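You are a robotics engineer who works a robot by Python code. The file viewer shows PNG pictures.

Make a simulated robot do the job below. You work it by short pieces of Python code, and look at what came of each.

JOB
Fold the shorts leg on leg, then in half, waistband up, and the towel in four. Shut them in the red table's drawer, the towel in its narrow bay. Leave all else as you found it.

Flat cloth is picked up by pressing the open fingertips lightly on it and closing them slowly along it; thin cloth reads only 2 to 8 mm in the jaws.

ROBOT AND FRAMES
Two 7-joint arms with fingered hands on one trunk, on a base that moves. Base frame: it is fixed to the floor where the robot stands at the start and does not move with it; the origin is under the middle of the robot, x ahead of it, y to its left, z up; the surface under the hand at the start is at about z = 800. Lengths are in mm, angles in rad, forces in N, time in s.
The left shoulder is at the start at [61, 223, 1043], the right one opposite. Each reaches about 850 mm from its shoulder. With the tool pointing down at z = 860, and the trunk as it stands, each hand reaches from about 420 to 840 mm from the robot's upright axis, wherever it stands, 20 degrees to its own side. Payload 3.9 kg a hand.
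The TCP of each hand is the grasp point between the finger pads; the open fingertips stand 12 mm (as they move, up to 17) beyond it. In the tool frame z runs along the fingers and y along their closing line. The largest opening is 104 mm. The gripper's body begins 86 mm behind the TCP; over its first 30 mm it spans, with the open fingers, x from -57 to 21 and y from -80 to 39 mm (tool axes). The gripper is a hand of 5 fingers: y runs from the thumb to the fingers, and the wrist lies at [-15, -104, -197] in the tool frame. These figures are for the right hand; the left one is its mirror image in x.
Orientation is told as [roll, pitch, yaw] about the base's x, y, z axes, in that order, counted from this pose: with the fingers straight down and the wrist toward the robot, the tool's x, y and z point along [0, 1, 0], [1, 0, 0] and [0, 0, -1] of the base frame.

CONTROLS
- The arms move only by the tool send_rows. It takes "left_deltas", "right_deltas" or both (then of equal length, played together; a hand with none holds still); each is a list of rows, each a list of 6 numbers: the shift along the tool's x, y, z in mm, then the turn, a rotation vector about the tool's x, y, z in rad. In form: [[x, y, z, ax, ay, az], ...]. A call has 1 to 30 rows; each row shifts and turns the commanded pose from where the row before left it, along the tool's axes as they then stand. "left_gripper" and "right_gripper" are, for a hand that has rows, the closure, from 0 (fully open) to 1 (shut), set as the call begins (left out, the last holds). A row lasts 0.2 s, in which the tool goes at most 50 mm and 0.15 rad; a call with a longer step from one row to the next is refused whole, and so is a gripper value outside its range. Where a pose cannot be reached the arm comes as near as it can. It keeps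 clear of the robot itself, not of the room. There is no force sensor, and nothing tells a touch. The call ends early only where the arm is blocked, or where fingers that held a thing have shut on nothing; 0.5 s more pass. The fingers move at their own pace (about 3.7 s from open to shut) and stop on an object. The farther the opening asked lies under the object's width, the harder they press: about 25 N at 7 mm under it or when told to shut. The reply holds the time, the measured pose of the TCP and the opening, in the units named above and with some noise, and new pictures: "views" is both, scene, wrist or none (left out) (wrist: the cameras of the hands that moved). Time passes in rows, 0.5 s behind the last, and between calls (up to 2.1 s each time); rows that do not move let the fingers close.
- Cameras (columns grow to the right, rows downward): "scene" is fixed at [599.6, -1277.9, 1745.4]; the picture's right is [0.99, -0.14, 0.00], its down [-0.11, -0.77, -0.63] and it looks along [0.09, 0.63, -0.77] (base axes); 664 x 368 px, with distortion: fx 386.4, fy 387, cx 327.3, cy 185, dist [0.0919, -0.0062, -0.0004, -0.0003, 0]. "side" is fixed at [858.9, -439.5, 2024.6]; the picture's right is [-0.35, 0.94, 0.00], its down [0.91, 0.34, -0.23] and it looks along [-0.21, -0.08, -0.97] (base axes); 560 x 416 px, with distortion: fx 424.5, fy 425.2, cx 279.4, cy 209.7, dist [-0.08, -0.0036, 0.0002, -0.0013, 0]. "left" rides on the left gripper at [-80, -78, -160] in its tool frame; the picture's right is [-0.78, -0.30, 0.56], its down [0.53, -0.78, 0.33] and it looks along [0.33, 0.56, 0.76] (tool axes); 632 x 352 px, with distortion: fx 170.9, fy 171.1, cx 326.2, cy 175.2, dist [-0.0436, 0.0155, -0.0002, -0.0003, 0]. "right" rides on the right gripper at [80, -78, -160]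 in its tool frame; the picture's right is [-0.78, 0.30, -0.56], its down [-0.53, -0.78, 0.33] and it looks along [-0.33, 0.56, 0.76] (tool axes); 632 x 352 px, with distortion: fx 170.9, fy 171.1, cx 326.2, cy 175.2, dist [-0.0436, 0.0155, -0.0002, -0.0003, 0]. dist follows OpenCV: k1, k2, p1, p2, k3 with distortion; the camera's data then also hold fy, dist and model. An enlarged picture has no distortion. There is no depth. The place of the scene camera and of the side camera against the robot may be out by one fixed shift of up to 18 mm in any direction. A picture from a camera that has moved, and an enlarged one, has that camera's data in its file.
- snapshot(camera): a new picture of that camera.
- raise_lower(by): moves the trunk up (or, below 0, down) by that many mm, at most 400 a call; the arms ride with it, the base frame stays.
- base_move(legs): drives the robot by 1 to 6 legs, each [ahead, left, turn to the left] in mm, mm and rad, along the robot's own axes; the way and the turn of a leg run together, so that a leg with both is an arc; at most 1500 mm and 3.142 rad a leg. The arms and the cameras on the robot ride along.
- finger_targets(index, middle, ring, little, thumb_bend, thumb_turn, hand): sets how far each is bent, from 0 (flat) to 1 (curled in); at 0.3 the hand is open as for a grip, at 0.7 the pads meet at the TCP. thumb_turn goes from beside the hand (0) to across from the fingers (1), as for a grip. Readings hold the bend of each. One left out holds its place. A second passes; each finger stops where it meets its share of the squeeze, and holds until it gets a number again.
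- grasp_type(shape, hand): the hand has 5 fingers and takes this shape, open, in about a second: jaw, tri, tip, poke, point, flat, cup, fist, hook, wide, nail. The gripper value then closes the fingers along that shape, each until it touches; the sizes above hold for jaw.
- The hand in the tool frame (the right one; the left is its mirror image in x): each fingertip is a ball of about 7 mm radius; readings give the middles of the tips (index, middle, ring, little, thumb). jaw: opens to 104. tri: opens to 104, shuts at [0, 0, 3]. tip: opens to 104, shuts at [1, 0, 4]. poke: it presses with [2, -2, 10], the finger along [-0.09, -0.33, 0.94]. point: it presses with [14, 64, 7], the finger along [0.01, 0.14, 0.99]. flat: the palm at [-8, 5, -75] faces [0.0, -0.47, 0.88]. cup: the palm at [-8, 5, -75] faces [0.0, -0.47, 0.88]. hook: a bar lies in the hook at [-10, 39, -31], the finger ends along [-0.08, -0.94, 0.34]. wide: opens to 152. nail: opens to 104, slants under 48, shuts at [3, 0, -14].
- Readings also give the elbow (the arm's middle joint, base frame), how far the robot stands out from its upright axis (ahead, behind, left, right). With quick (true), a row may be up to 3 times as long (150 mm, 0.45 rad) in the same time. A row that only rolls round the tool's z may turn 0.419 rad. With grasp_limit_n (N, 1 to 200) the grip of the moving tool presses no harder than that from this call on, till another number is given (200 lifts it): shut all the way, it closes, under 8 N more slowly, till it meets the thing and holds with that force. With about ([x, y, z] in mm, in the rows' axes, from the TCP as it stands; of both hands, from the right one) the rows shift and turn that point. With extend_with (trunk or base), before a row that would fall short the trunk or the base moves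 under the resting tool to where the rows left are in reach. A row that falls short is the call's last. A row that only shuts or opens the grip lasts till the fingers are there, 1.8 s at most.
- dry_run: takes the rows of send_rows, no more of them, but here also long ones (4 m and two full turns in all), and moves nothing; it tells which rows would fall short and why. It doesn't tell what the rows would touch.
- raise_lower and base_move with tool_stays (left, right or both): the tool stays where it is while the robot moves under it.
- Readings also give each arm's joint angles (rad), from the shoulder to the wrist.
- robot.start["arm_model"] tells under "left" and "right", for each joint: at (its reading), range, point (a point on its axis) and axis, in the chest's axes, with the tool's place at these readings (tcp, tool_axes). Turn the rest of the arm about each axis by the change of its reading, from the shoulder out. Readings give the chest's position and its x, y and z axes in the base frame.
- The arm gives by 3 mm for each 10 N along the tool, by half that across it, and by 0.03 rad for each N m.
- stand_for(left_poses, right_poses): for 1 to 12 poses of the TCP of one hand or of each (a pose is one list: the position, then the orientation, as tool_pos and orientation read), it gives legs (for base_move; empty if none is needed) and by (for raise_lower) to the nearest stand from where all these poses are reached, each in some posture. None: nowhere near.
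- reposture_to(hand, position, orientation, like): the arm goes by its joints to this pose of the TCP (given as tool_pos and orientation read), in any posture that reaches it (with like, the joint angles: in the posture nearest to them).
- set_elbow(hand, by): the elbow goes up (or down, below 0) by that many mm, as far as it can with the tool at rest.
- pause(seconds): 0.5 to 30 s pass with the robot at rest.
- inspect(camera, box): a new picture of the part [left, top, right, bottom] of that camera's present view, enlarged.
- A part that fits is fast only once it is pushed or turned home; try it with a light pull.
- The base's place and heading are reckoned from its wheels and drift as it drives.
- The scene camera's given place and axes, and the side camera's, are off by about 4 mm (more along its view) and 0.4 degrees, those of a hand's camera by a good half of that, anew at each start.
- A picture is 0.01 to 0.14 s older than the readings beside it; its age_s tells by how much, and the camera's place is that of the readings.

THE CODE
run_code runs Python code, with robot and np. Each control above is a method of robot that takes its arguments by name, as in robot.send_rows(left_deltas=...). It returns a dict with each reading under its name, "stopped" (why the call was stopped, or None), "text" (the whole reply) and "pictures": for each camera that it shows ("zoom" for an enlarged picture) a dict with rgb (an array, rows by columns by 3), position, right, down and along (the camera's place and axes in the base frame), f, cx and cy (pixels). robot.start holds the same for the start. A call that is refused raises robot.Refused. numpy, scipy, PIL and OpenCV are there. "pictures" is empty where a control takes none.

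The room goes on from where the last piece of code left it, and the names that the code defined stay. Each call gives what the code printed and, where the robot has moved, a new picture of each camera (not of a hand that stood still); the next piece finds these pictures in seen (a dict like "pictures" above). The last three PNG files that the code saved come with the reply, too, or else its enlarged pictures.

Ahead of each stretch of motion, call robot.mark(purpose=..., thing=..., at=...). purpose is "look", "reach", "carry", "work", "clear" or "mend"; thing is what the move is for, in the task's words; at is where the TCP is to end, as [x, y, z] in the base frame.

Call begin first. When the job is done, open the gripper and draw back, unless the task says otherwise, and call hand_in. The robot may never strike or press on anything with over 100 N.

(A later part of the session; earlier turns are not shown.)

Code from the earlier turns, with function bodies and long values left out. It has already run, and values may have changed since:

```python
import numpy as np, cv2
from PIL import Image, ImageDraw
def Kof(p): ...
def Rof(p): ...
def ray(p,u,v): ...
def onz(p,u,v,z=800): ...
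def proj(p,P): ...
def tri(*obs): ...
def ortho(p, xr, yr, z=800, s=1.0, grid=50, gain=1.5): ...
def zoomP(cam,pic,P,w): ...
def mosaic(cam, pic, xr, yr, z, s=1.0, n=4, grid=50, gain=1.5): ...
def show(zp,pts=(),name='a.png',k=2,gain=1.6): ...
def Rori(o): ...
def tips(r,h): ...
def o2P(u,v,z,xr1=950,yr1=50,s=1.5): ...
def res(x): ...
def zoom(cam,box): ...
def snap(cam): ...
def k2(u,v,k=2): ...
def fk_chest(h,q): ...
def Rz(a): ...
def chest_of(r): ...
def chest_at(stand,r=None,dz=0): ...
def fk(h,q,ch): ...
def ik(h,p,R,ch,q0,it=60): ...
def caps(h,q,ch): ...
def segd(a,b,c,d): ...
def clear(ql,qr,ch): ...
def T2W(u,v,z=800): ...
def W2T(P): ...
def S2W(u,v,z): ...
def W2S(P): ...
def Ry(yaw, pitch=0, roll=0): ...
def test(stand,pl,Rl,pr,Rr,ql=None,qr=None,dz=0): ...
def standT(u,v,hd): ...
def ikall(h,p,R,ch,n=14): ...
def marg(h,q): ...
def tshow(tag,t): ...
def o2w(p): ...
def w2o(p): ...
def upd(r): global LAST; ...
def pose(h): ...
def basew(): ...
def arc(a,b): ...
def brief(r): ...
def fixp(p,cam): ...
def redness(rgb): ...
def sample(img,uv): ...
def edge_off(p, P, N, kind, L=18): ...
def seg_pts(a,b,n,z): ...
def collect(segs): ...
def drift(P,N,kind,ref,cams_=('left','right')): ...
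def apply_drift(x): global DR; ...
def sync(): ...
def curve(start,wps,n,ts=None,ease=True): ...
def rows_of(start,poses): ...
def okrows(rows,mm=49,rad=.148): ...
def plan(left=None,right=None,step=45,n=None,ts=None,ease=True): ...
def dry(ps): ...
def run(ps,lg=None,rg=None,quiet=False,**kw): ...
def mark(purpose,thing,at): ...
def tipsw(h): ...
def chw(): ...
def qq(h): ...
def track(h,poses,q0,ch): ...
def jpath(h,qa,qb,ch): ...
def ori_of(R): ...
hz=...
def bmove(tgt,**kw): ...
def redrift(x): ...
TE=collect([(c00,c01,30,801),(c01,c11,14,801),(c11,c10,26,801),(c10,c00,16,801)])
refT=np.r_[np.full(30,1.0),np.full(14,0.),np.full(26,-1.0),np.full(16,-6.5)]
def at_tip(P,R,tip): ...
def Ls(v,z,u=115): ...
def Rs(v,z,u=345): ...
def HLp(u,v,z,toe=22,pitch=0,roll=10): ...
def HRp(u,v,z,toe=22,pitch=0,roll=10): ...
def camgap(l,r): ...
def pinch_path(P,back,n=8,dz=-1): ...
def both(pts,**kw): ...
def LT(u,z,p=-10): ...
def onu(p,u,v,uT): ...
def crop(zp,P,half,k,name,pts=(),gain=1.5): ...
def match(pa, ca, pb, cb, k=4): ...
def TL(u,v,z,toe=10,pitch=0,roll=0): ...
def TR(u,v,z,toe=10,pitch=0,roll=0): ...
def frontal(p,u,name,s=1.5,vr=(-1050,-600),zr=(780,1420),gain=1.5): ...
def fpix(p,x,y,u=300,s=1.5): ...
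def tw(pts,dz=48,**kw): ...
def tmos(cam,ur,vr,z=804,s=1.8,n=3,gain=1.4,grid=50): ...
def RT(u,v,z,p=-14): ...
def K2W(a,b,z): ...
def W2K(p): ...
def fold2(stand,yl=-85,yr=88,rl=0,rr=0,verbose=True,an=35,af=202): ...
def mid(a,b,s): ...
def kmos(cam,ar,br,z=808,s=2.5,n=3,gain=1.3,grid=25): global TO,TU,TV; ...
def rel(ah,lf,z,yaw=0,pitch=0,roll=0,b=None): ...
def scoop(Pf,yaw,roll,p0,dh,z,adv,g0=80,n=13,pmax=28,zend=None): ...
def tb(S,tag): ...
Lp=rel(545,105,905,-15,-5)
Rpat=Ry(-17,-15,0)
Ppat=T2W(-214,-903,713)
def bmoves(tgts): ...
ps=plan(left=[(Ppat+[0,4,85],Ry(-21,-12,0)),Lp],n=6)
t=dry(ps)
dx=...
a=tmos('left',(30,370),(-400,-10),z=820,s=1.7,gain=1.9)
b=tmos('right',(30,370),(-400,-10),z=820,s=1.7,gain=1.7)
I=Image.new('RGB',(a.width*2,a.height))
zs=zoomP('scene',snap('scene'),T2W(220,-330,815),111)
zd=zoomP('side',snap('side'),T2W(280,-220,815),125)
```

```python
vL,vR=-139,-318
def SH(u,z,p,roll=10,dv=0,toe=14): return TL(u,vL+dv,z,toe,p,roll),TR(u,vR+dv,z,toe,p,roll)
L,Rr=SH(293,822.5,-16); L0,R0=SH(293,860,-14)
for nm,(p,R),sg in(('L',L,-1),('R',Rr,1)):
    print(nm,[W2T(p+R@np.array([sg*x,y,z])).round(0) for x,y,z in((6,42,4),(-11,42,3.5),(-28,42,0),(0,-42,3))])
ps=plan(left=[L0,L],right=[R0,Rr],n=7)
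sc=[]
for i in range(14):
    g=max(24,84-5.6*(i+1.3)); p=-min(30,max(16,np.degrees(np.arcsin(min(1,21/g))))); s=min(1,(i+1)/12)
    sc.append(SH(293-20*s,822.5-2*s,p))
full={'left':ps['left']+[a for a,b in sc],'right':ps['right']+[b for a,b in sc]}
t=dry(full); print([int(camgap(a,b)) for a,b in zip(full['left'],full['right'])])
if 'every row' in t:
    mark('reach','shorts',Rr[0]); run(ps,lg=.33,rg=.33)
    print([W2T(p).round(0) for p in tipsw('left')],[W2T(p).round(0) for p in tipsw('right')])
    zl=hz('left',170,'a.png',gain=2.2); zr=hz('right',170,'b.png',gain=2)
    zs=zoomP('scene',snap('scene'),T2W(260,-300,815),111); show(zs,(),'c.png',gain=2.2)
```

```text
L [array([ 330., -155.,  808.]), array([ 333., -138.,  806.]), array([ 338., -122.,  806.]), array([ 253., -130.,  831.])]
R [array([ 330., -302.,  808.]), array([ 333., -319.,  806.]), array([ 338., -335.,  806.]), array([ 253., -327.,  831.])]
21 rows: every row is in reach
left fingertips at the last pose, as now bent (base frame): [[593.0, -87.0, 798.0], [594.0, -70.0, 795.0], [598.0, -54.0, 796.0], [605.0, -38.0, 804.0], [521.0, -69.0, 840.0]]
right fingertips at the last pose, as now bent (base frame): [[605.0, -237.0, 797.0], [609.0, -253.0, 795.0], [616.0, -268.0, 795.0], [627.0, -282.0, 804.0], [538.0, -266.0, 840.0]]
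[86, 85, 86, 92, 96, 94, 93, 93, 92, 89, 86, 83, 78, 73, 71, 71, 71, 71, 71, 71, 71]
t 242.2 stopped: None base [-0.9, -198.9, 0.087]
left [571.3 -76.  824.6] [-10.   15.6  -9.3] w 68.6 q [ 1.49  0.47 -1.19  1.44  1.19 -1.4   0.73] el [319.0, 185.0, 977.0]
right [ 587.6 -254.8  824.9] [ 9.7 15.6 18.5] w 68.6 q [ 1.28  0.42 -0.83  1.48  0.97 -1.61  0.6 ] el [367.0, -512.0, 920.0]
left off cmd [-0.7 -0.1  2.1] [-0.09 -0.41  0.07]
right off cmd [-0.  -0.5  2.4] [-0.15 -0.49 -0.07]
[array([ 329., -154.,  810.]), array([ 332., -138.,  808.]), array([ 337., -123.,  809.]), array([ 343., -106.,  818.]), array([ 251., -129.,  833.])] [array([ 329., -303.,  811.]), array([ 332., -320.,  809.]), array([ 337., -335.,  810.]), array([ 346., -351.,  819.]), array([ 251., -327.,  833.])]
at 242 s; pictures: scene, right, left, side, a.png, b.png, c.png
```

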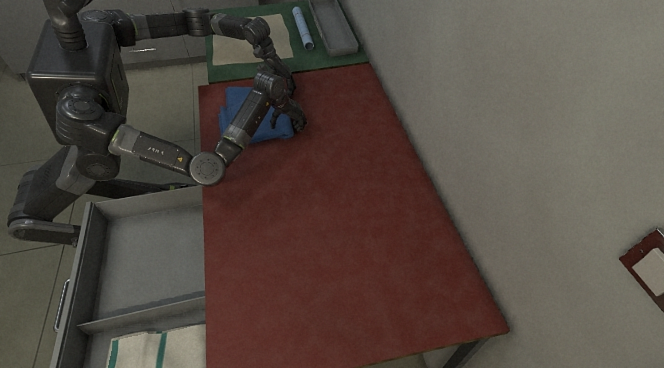

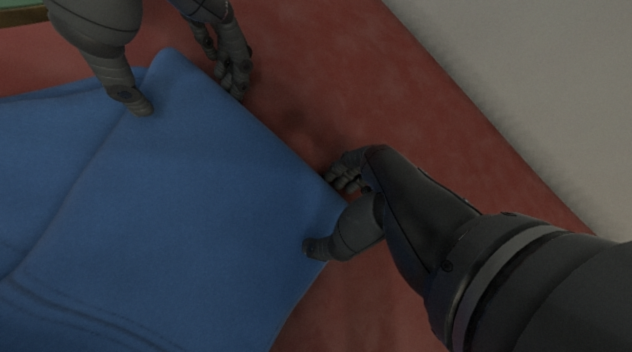

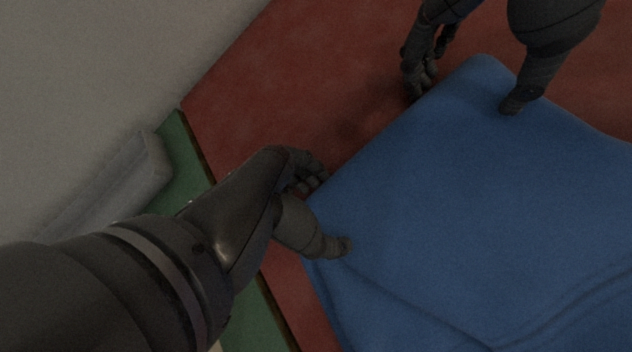

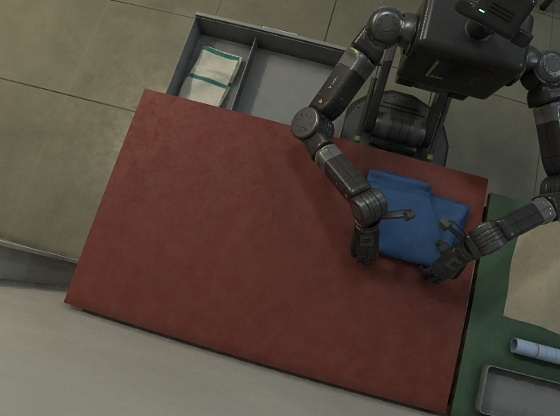

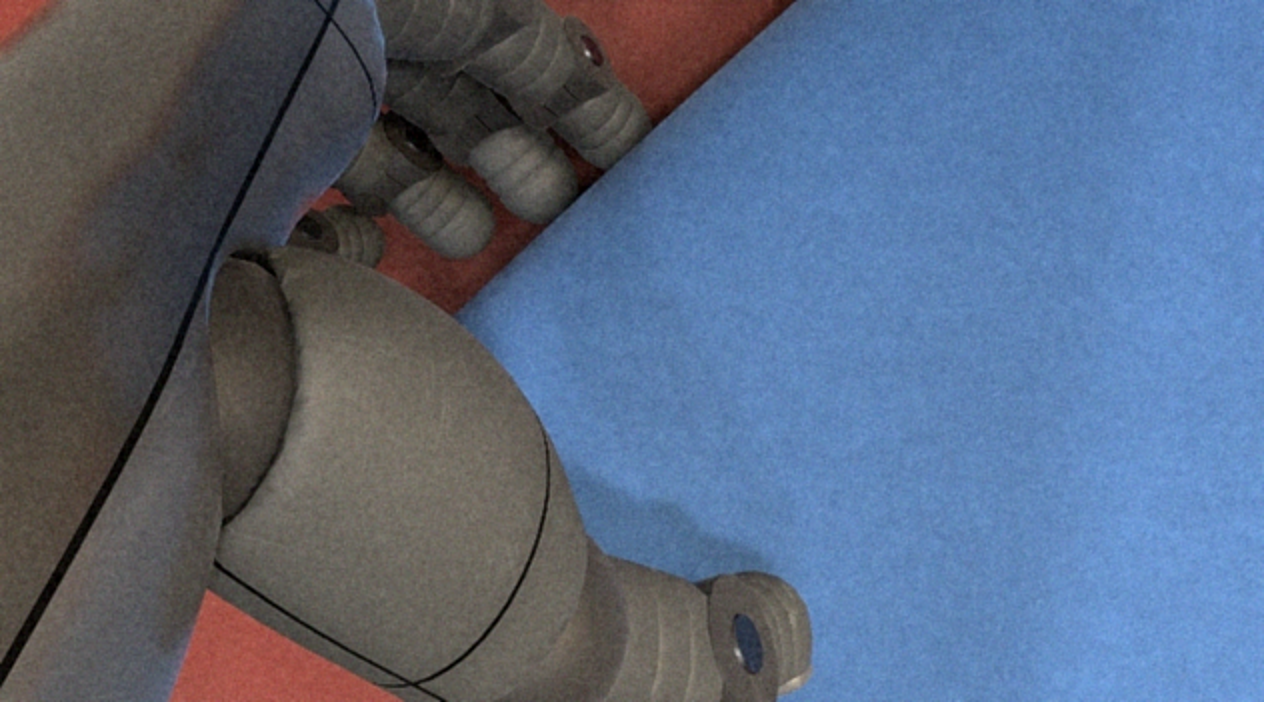

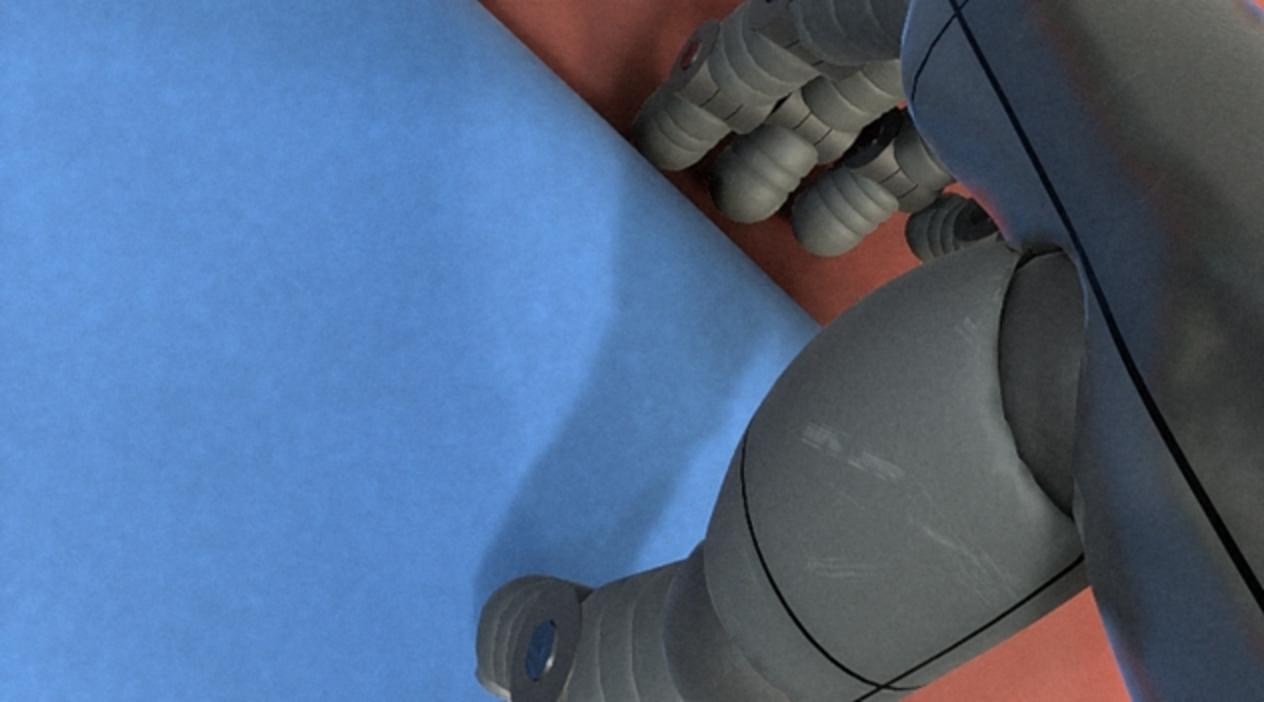

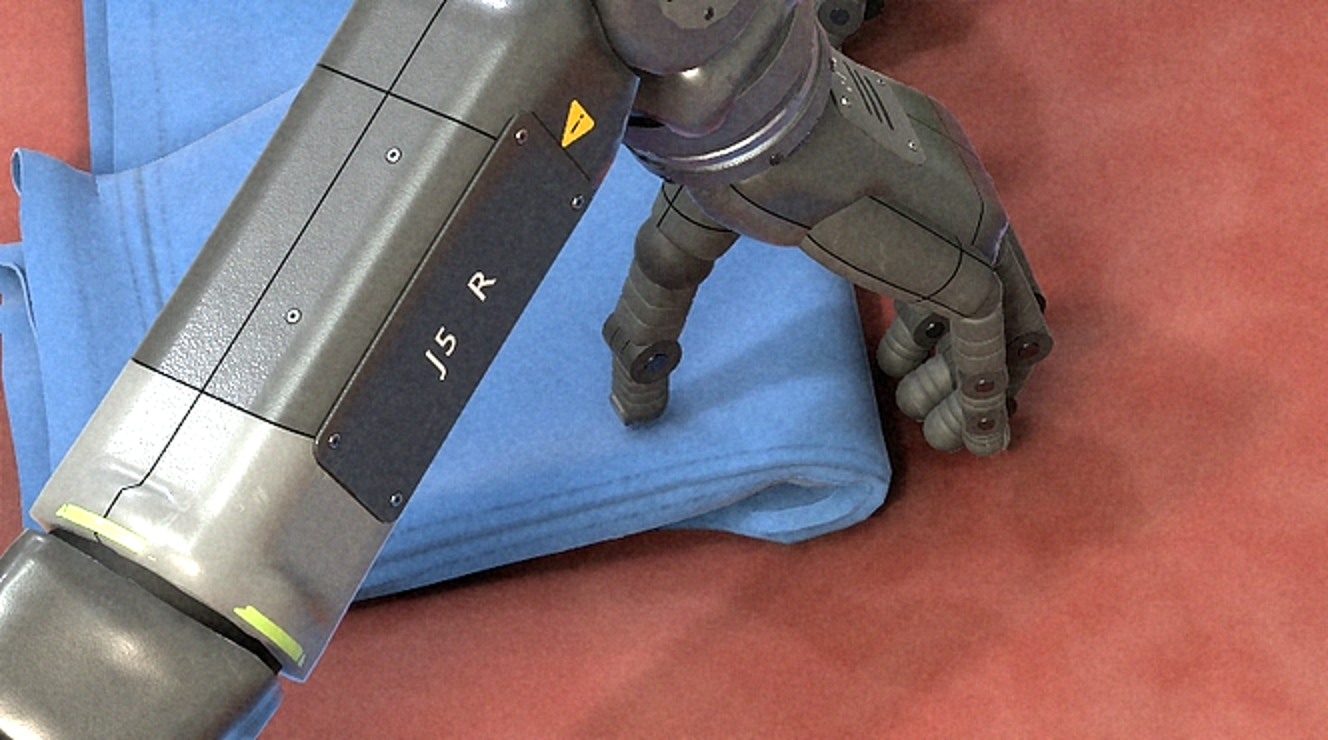

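```python
sc=[]
for i in range(14):
    g=max(24,84-5.6*(i+1.3)); p=-min(29,np.degrees(np.arcsin(min(1,17/g)))); s=min(1,(i+1)/12)
    sc.append(SH(293-22*s,820.3-1*s,p,roll=10+s))
ps={'left':[a for a,b in sc],'right':[b for a,b in sc]}
t=dry(ps)
if 'every row' in t:
    mark('work','shorts',sc[-1][1][0]); run(ps,lg=1,rg=1)
    print([W2T(p).round(0) for p in tipsw('left')],[W2T(p).round(0) for p in tipsw('right')])
    L,Rr=SH(255,875,-20,roll=10); mark('carry','shorts',Rr[0]); run(plan(left=[L],right=[Rr],n=5))
    zl=hz('left',220,'a.png',gain=2.2); zr=hz('right',220,'b.png',gain=2)
    zs=zoomP('scene',snap('scene'),T2W(220,-280,835),125); show(zs,(),'c.png',gain=2.2)
```

```text
14 rows: every row is in reach
left fingertips at the last pose, as now bent (base frame): [[592.0, -87.0, 797.0], [592.0, -70.0, 795.0], [596.0, -54.0, 795.0], [603.0, -38.0, 803.0], [519.0, -69.0, 838.0]]
right fingertips at the last pose, as now bent (base frame): [[604.0, -236.0, 797.0], [607.0, -253.0, 796.0], [613.0, -268.0, 795.0], [625.0, -282.0, 803.0], [535.0, -266.0, 838.0]]
t 245.7 stopped: None base [-0.9, -198.9, 0.087]
left [550.7 -79.  823.2] [-10.8  28.4  -9.2] w 0.0 q [ 1.53  0.4  -1.21  1.3   1.34 -1.56  0.7 ] el [332.0, 164.0, 986.0]
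right [ 565.6 -256.8  820.2] [10.5 29.  18.3] w 0.0 q [ 1.33  0.36 -0.84  1.33  1.07 -1.78  0.59] el [377.0, -490.0, 931.0]
left off cmd [ 0.6 -1.2  3.9] [ 0.06 -0.6   0.03]
right off cmd [-0.1 -0.7  0.9] [-0.42 -0.15 -0.13]
[array([ 271., -148.,  820.]), array([ 275., -131.,  816.]), array([ 276., -113.,  819.]), array([ 322., -106.,  807.]), array([ 257., -138.,  827.])] [array([ 271., -310.,  814.]), array([ 273., -327.,  813.]), array([ 277., -346.,  814.]), array([ 285., -361.,  823.]), array([ 257., -321.,  824.])]
t 247.1 stopped: None base [-0.9, -198.9, 0.087]
left [533.4 -79.4 875.7] [-9.9 20.  -9.3] w 0.0 q [ 1.57  0.49 -1.16  1.54  1.3  -1.57  0.81] el [321.0, 191.0, 1002.0]
right [ 548.9 -257.2  876. ] [ 9.9 20.2 18.4] w 0.0 q [ 1.35  0.43 -0.8   1.57  1.08 -1.8   0.7 ] el [374.0, -515.0, 942.0]
left off cmd [-0.7 -0.2  0.7] [ 0.08 -0.02  0.03]
right off cmd [-0.9  0.3  1. ] [-0.13  0.13 -0.24]
at 247 s; pictures: scene, right, left, side, a.png, b.png, c.png
```

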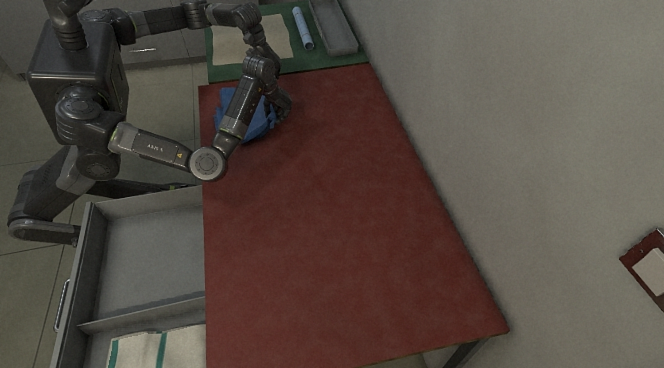

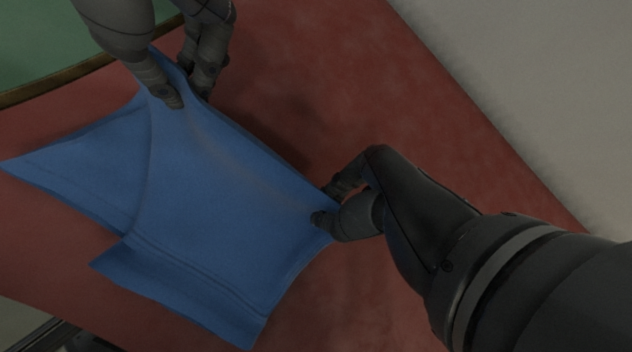

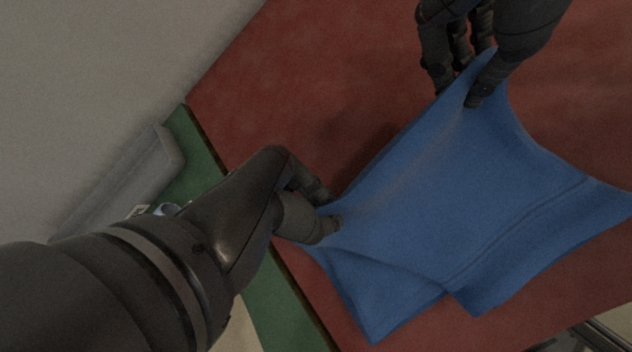

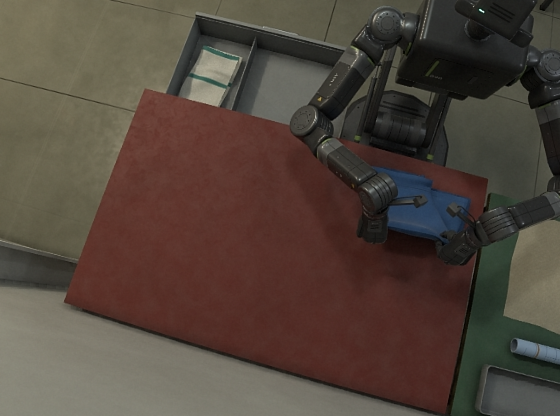

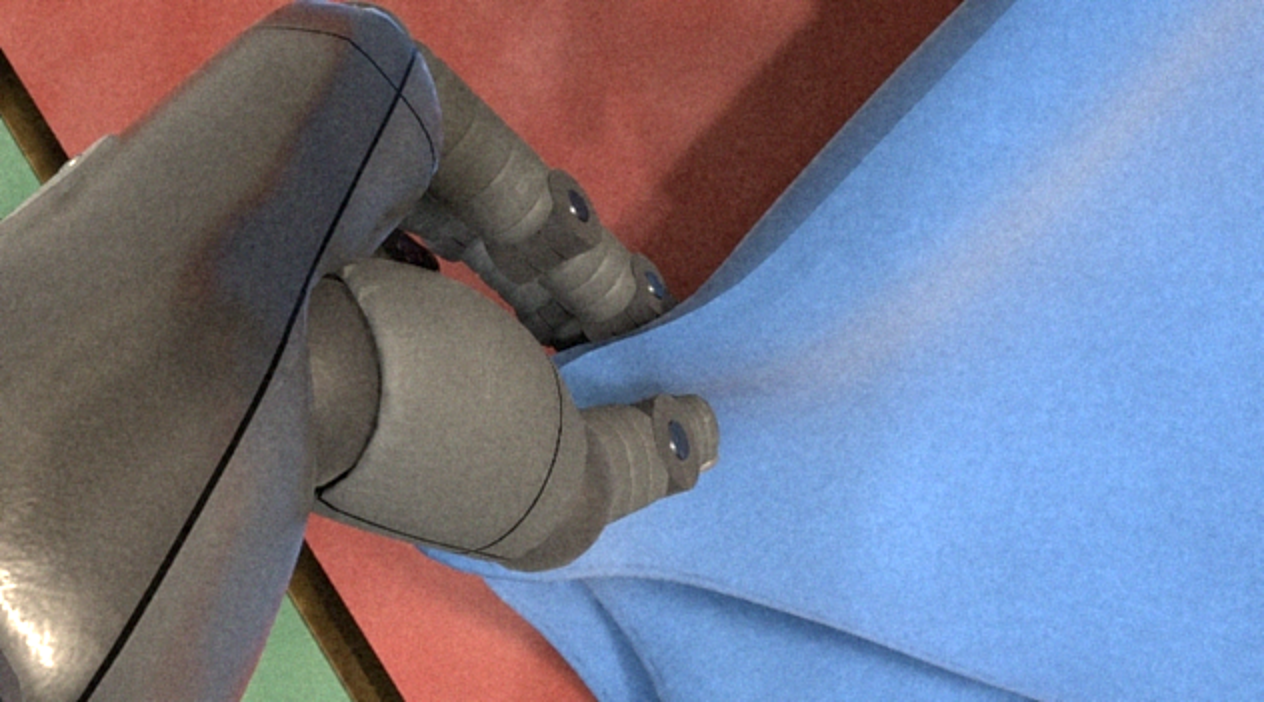

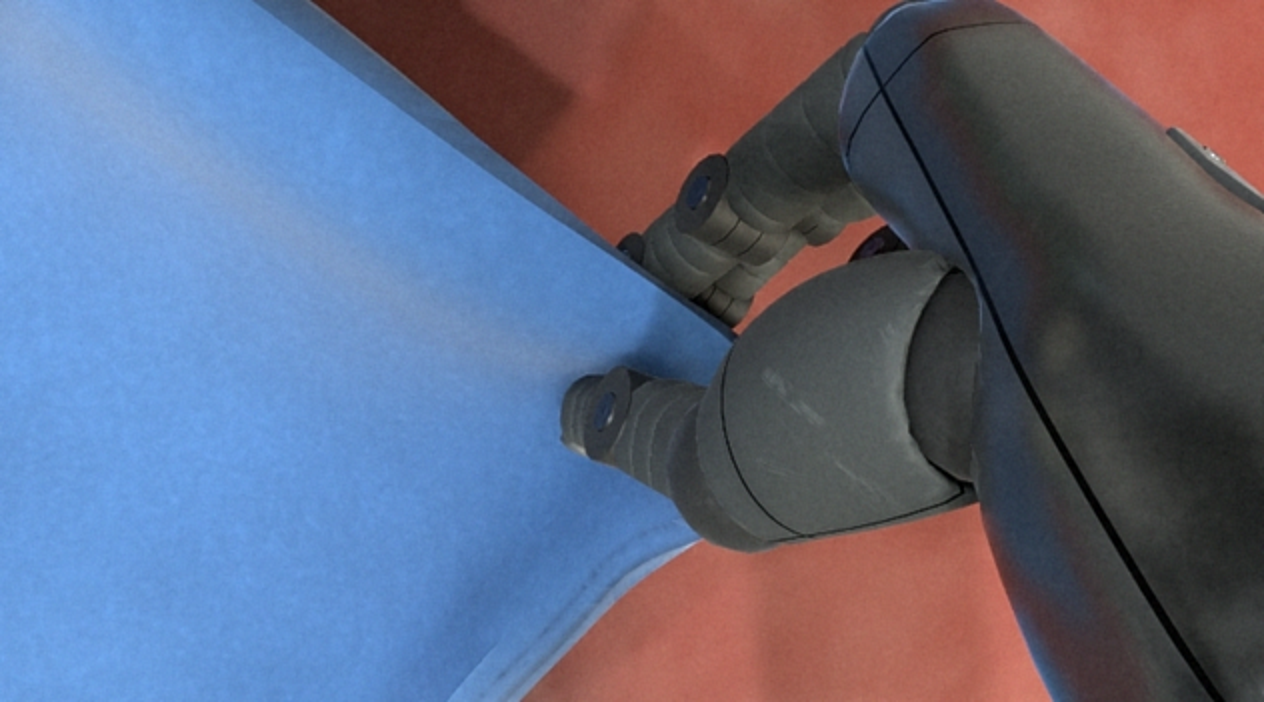

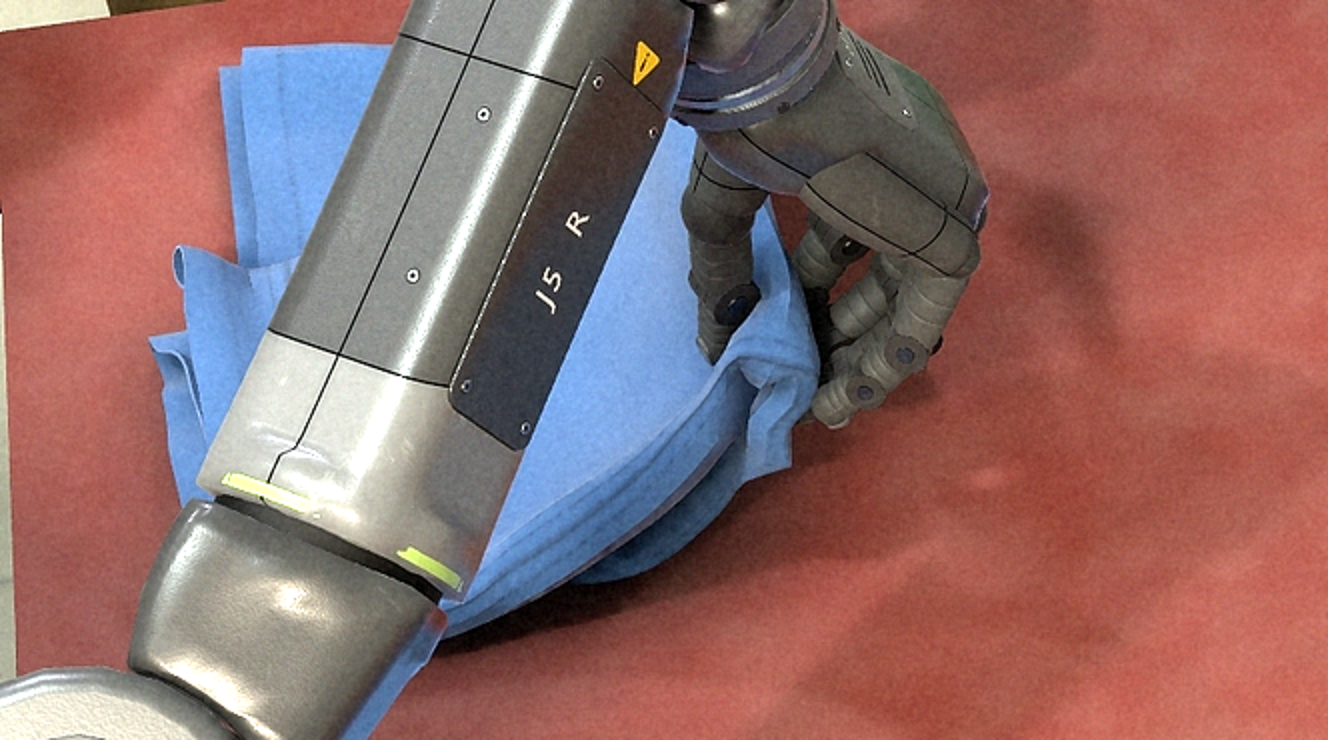

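```python
W=[SH(228,960,-5,roll=8),SH(225,1048,10,roll=6)]
ps=plan(left=[a for a,b in W],right=[b for a,b in W],n=9); t=dry(ps); print([int(camgap(a,b)) for a,b in zip(ps['left'],ps['right'])])
if 'every row' in t:
    mark('carry','shorts',W[-1][1][0]); run(ps)
    zs=zoomP('scene',snap('scene'),T2W(210,-230,930),200); show(zs,(),'a.png',gain=2.2)
    zd=zoomP('side',snap('side'),T2W(210,-220,930),170); show(zd,(),'b.png',gain=2)
    zr=zoomP('right',snap('right'),T2W(220,-200,900),400); show(zr,(),'c.png',gain=2)
```

```text
9 rows: every row is in reach
left fingertips at the last pose, as now bent (base frame): [[513.0, -85.0, 1046.0], [517.0, -69.0, 1044.0], [517.0, -51.0, 1046.0], [558.0, -42.0, 1064.0], [496.0, -77.0, 1042.0]]
right fingertips at the last pose, as now bent (base frame): [[529.0, -249.0, 1045.0], [534.0, -264.0, 1043.0], [538.0, -283.0, 1045.0], [541.0, -299.0, 1056.0], [514.0, -260.0, 1042.0]]
[89, 91, 94, 97, 100, 103, 105, 107, 108]
t 249.7 stopped: None base [-0.9, -198.9, 0.087]
left [ 503.6  -82.2 1048.9] [-5.8 -9.9 -9.3] w 0.0 q [ 1.8   0.61 -1.02  1.95  1.15 -1.59  1.  ] el [300.0, 226.0, 1070.0]
right [ 519.7 -260.3 1047.9] [  5.9 -10.1  18.8] w 0.0 q [ 1.61  0.58 -0.77  1.98  1.06 -1.74  0.88] el [373.0, -560.0, 1023.0]
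left off cmd [-0.6 -0.3  0.9] [0.22 0.05 0.1 ]
right off cmd [-0.2 -0.1 -0.1] [-0.06 -0.11  0.12]
at 253 s; pictures: scene, right, left, side, a.png, b.png, c.png
```

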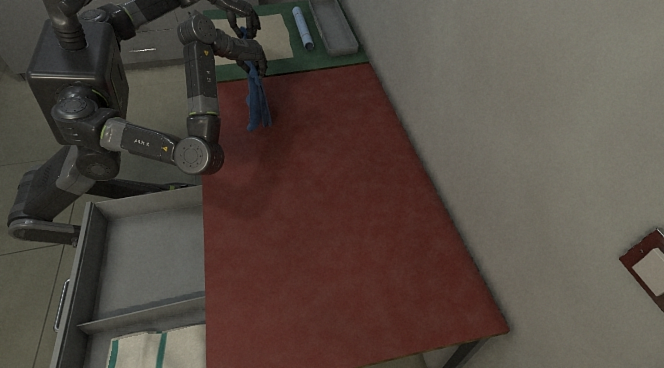

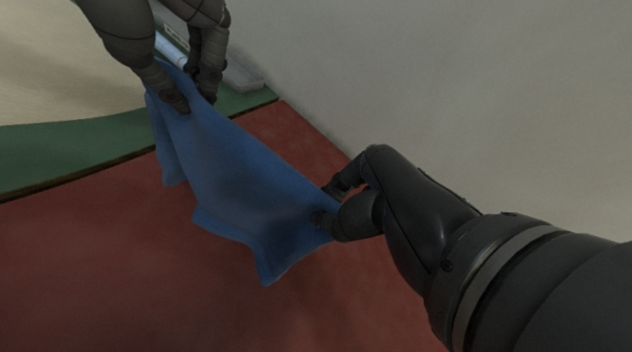

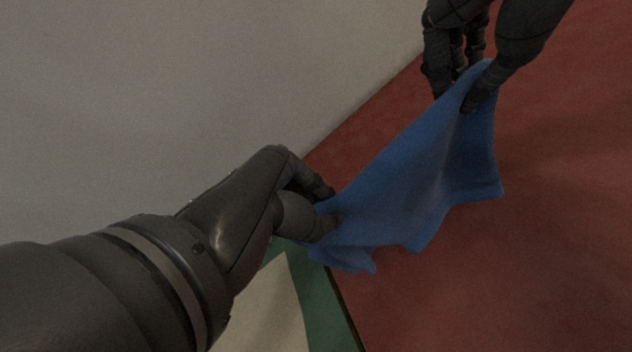

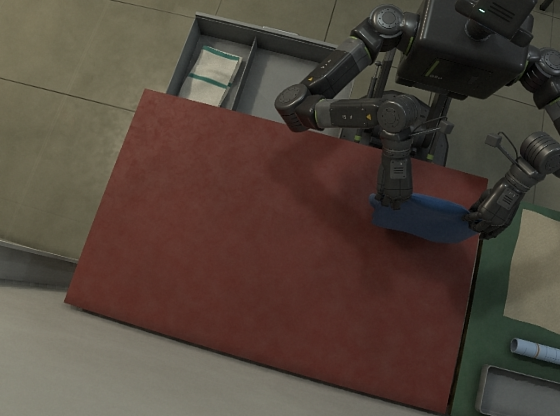

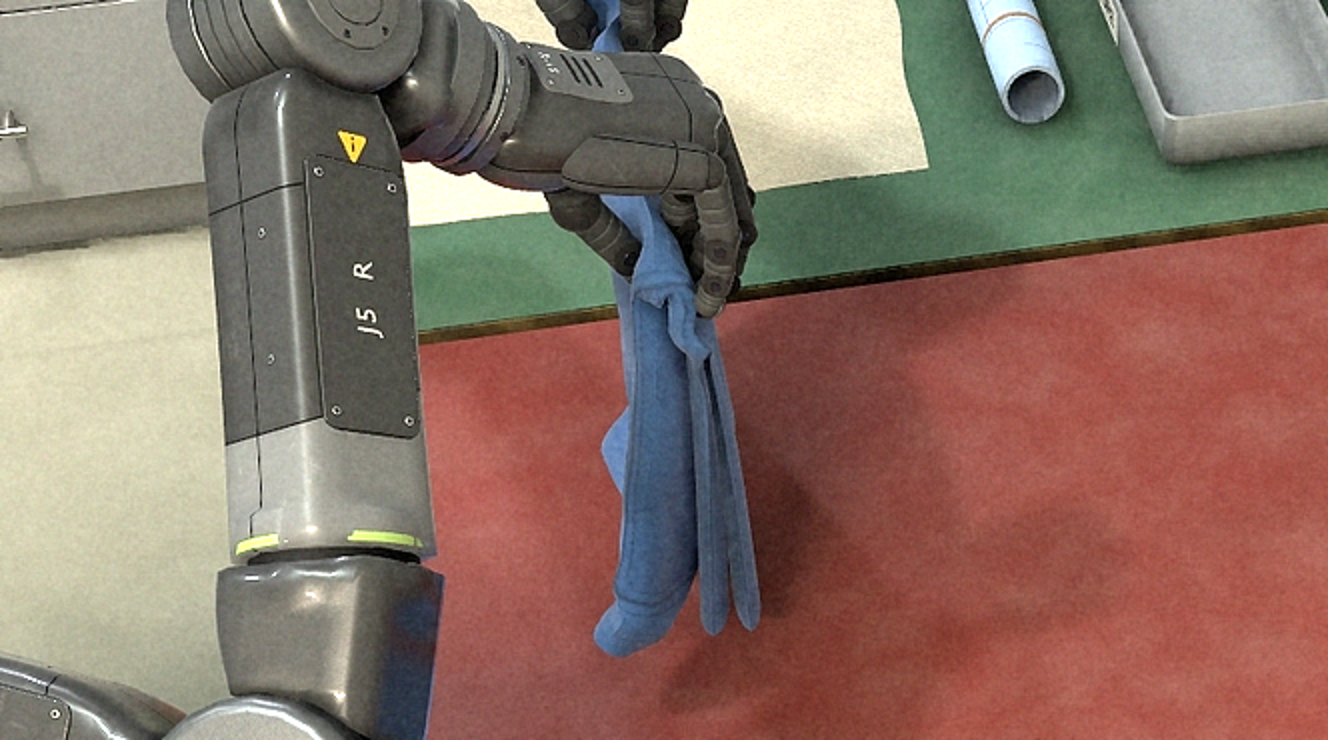

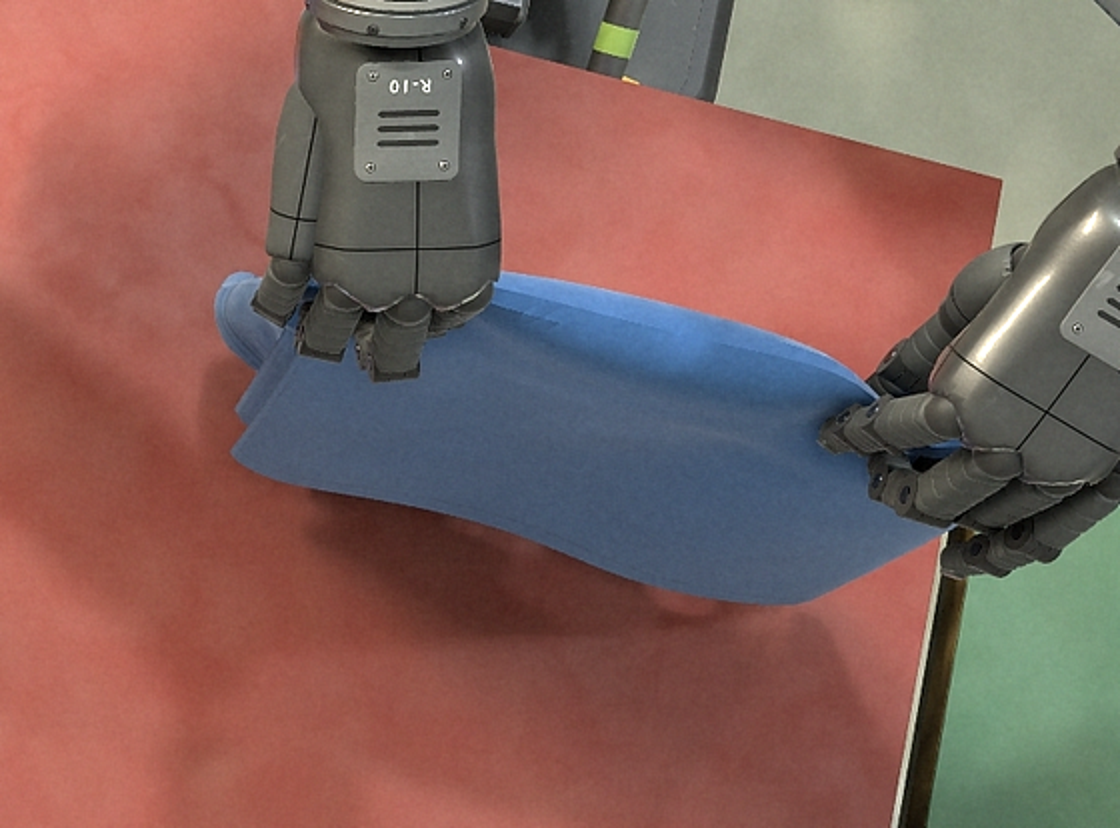

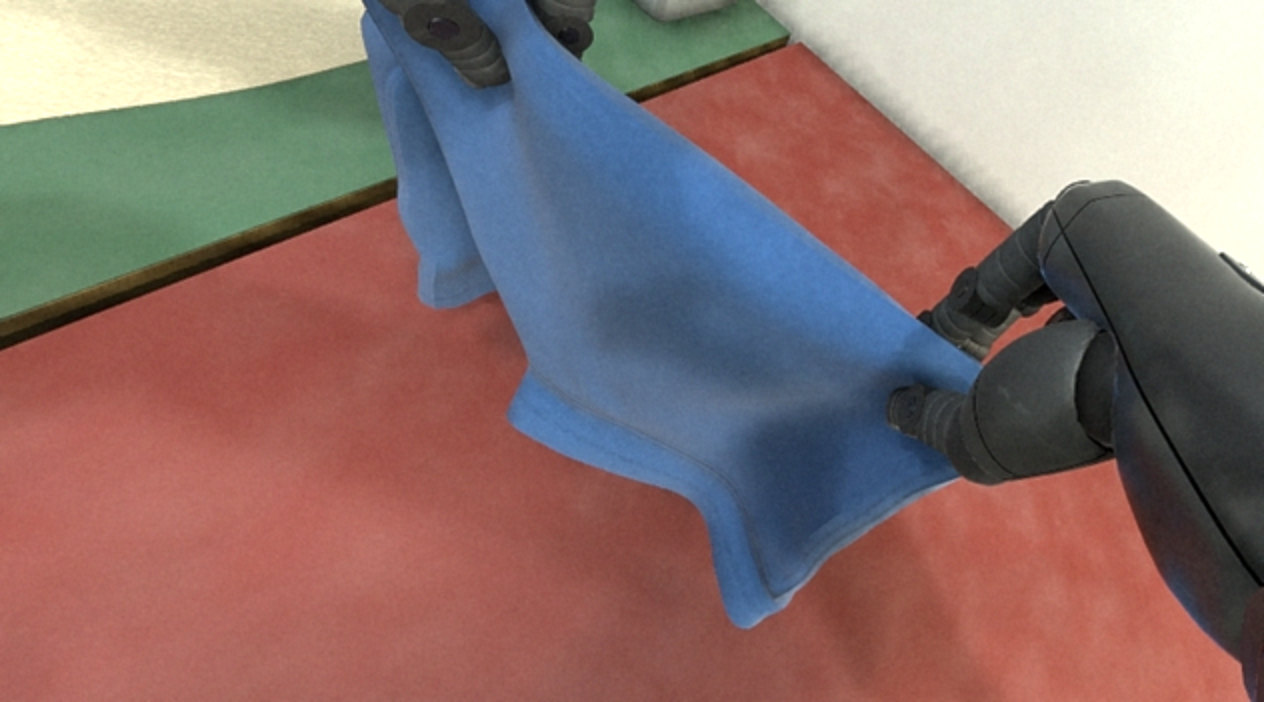

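```python
mark('carry','shorts',T2W(-245,-769,1048))
r=bmoves([standT(-620,-320,5),standT(-765,-667,5)])
CEN=tuple(T2W(-150,-660,0)[:2]); dx=drift(TE[0],TE[1],'any',refT)
print(W2T(pose('left')[0]),W2T(pose('right')[0]))
tmos('side',(-420,40),(-900,-420),z=740,s=1.7,gain=1.7).save('a.png')
```

```text
t 258.2 stopped: None base [-436.7, -704.2, 0.093]
left [  68.3 -586.1 1048.7] [-5.8 -9.9 -9.1] w 0.0 q [ 1.8   0.61 -1.02  1.95  1.15 -1.59  1.  ] el [-140.0, -276.0, 1070.0]
right [  85.3 -764.1 1048.6] [  6.  -10.1  19.1] w 0.0 q [ 1.62  0.58 -0.77  1.97  1.06 -1.74  0.88] el [-63.0, -1061.0, 1024.0]
base T [-771.75 -685.96    0.  ] 5.669038274431374
left 14 [-6.  -3.7 -4.  -3.4 -3.8 -5.5 -4.8 -3.9 -4.5 -4.1 -4.6 -5.3 -4.4 -2.5]
right 15 [ 3.9 -3.4 -2.4 -0.8 -1.6 -2.4 -4.3 -5.1 -7.4 -5.1 -5.3 -5.1 -4.9 -6.2 -5.6]
shift at (np.float64(176.09358549969255), np.float64(-633.5618621527008)) [4.12 0.35] turn deg 0.22360818177056915 rms 1.1903314991618974
[-253.23 -603.31 1048.7 ] [-251.85 -782.12 1048.6 ]
at 261 s; pictures: scene, right, left, side, a.png
```

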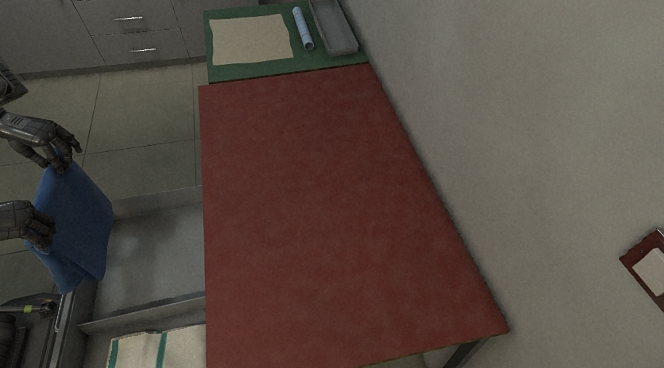

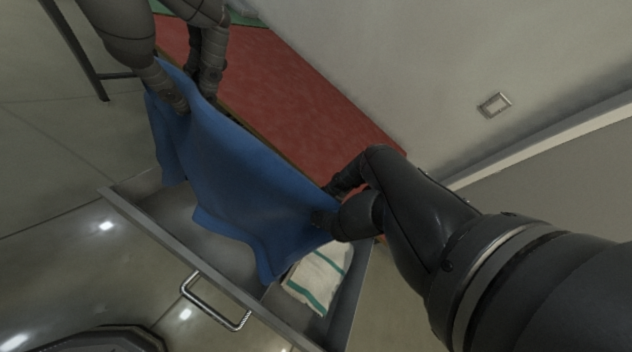

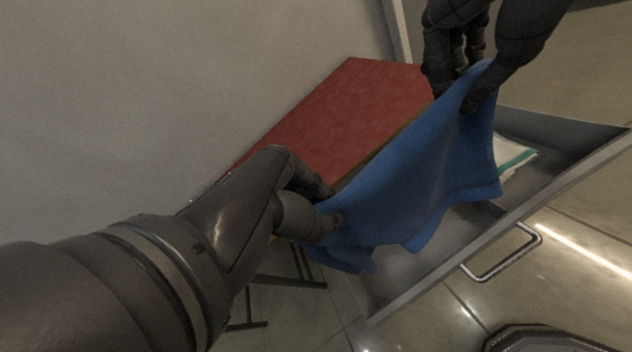

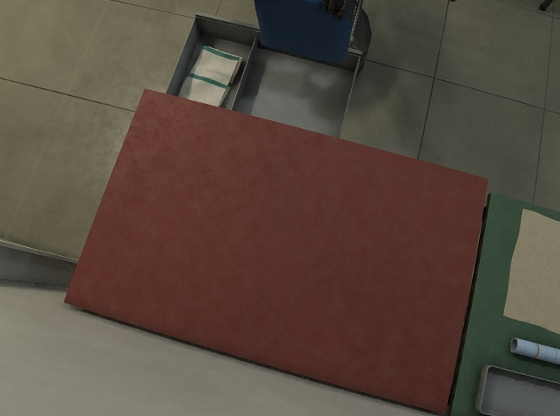

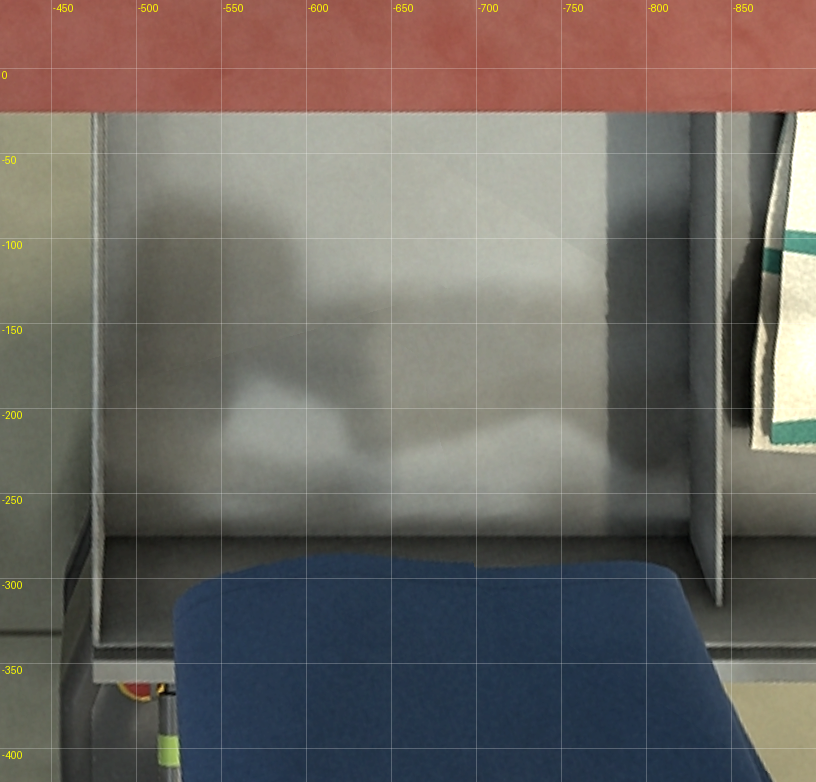

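```python
apply_drift(dx); sync(); print(W2T(pose('left')[0]),W2T(pose('right')[0]))
DP=[T2W(-336,-474,775),T2W(-336,-1062,775),T2W(-368,-697,722),T2W(-368,-829,722),T2W(-318,-843,738),T2W(-318,-477,770)]
pr=snap('right'); pl=snap('left')
zr=zoomP('right',pr,T2W(-290,-690,780),330); show(zr,DP,'a.png',gain=2)
zl=zoomP('left',pl,T2W(-290,-690,780),330); show(zl,DP,'b.png',gain=2)
zs=zoomP('scene',snap('scene'),T2W(-250,-690,860),250); show(zs,DP,'c.png',gain=2.2)
```

```text
[-249.32 -603.72 1048.7 ] [-247.24 -782.52 1048.6 ]
at 261 s; pictures: a.png, b.png, c.png
```

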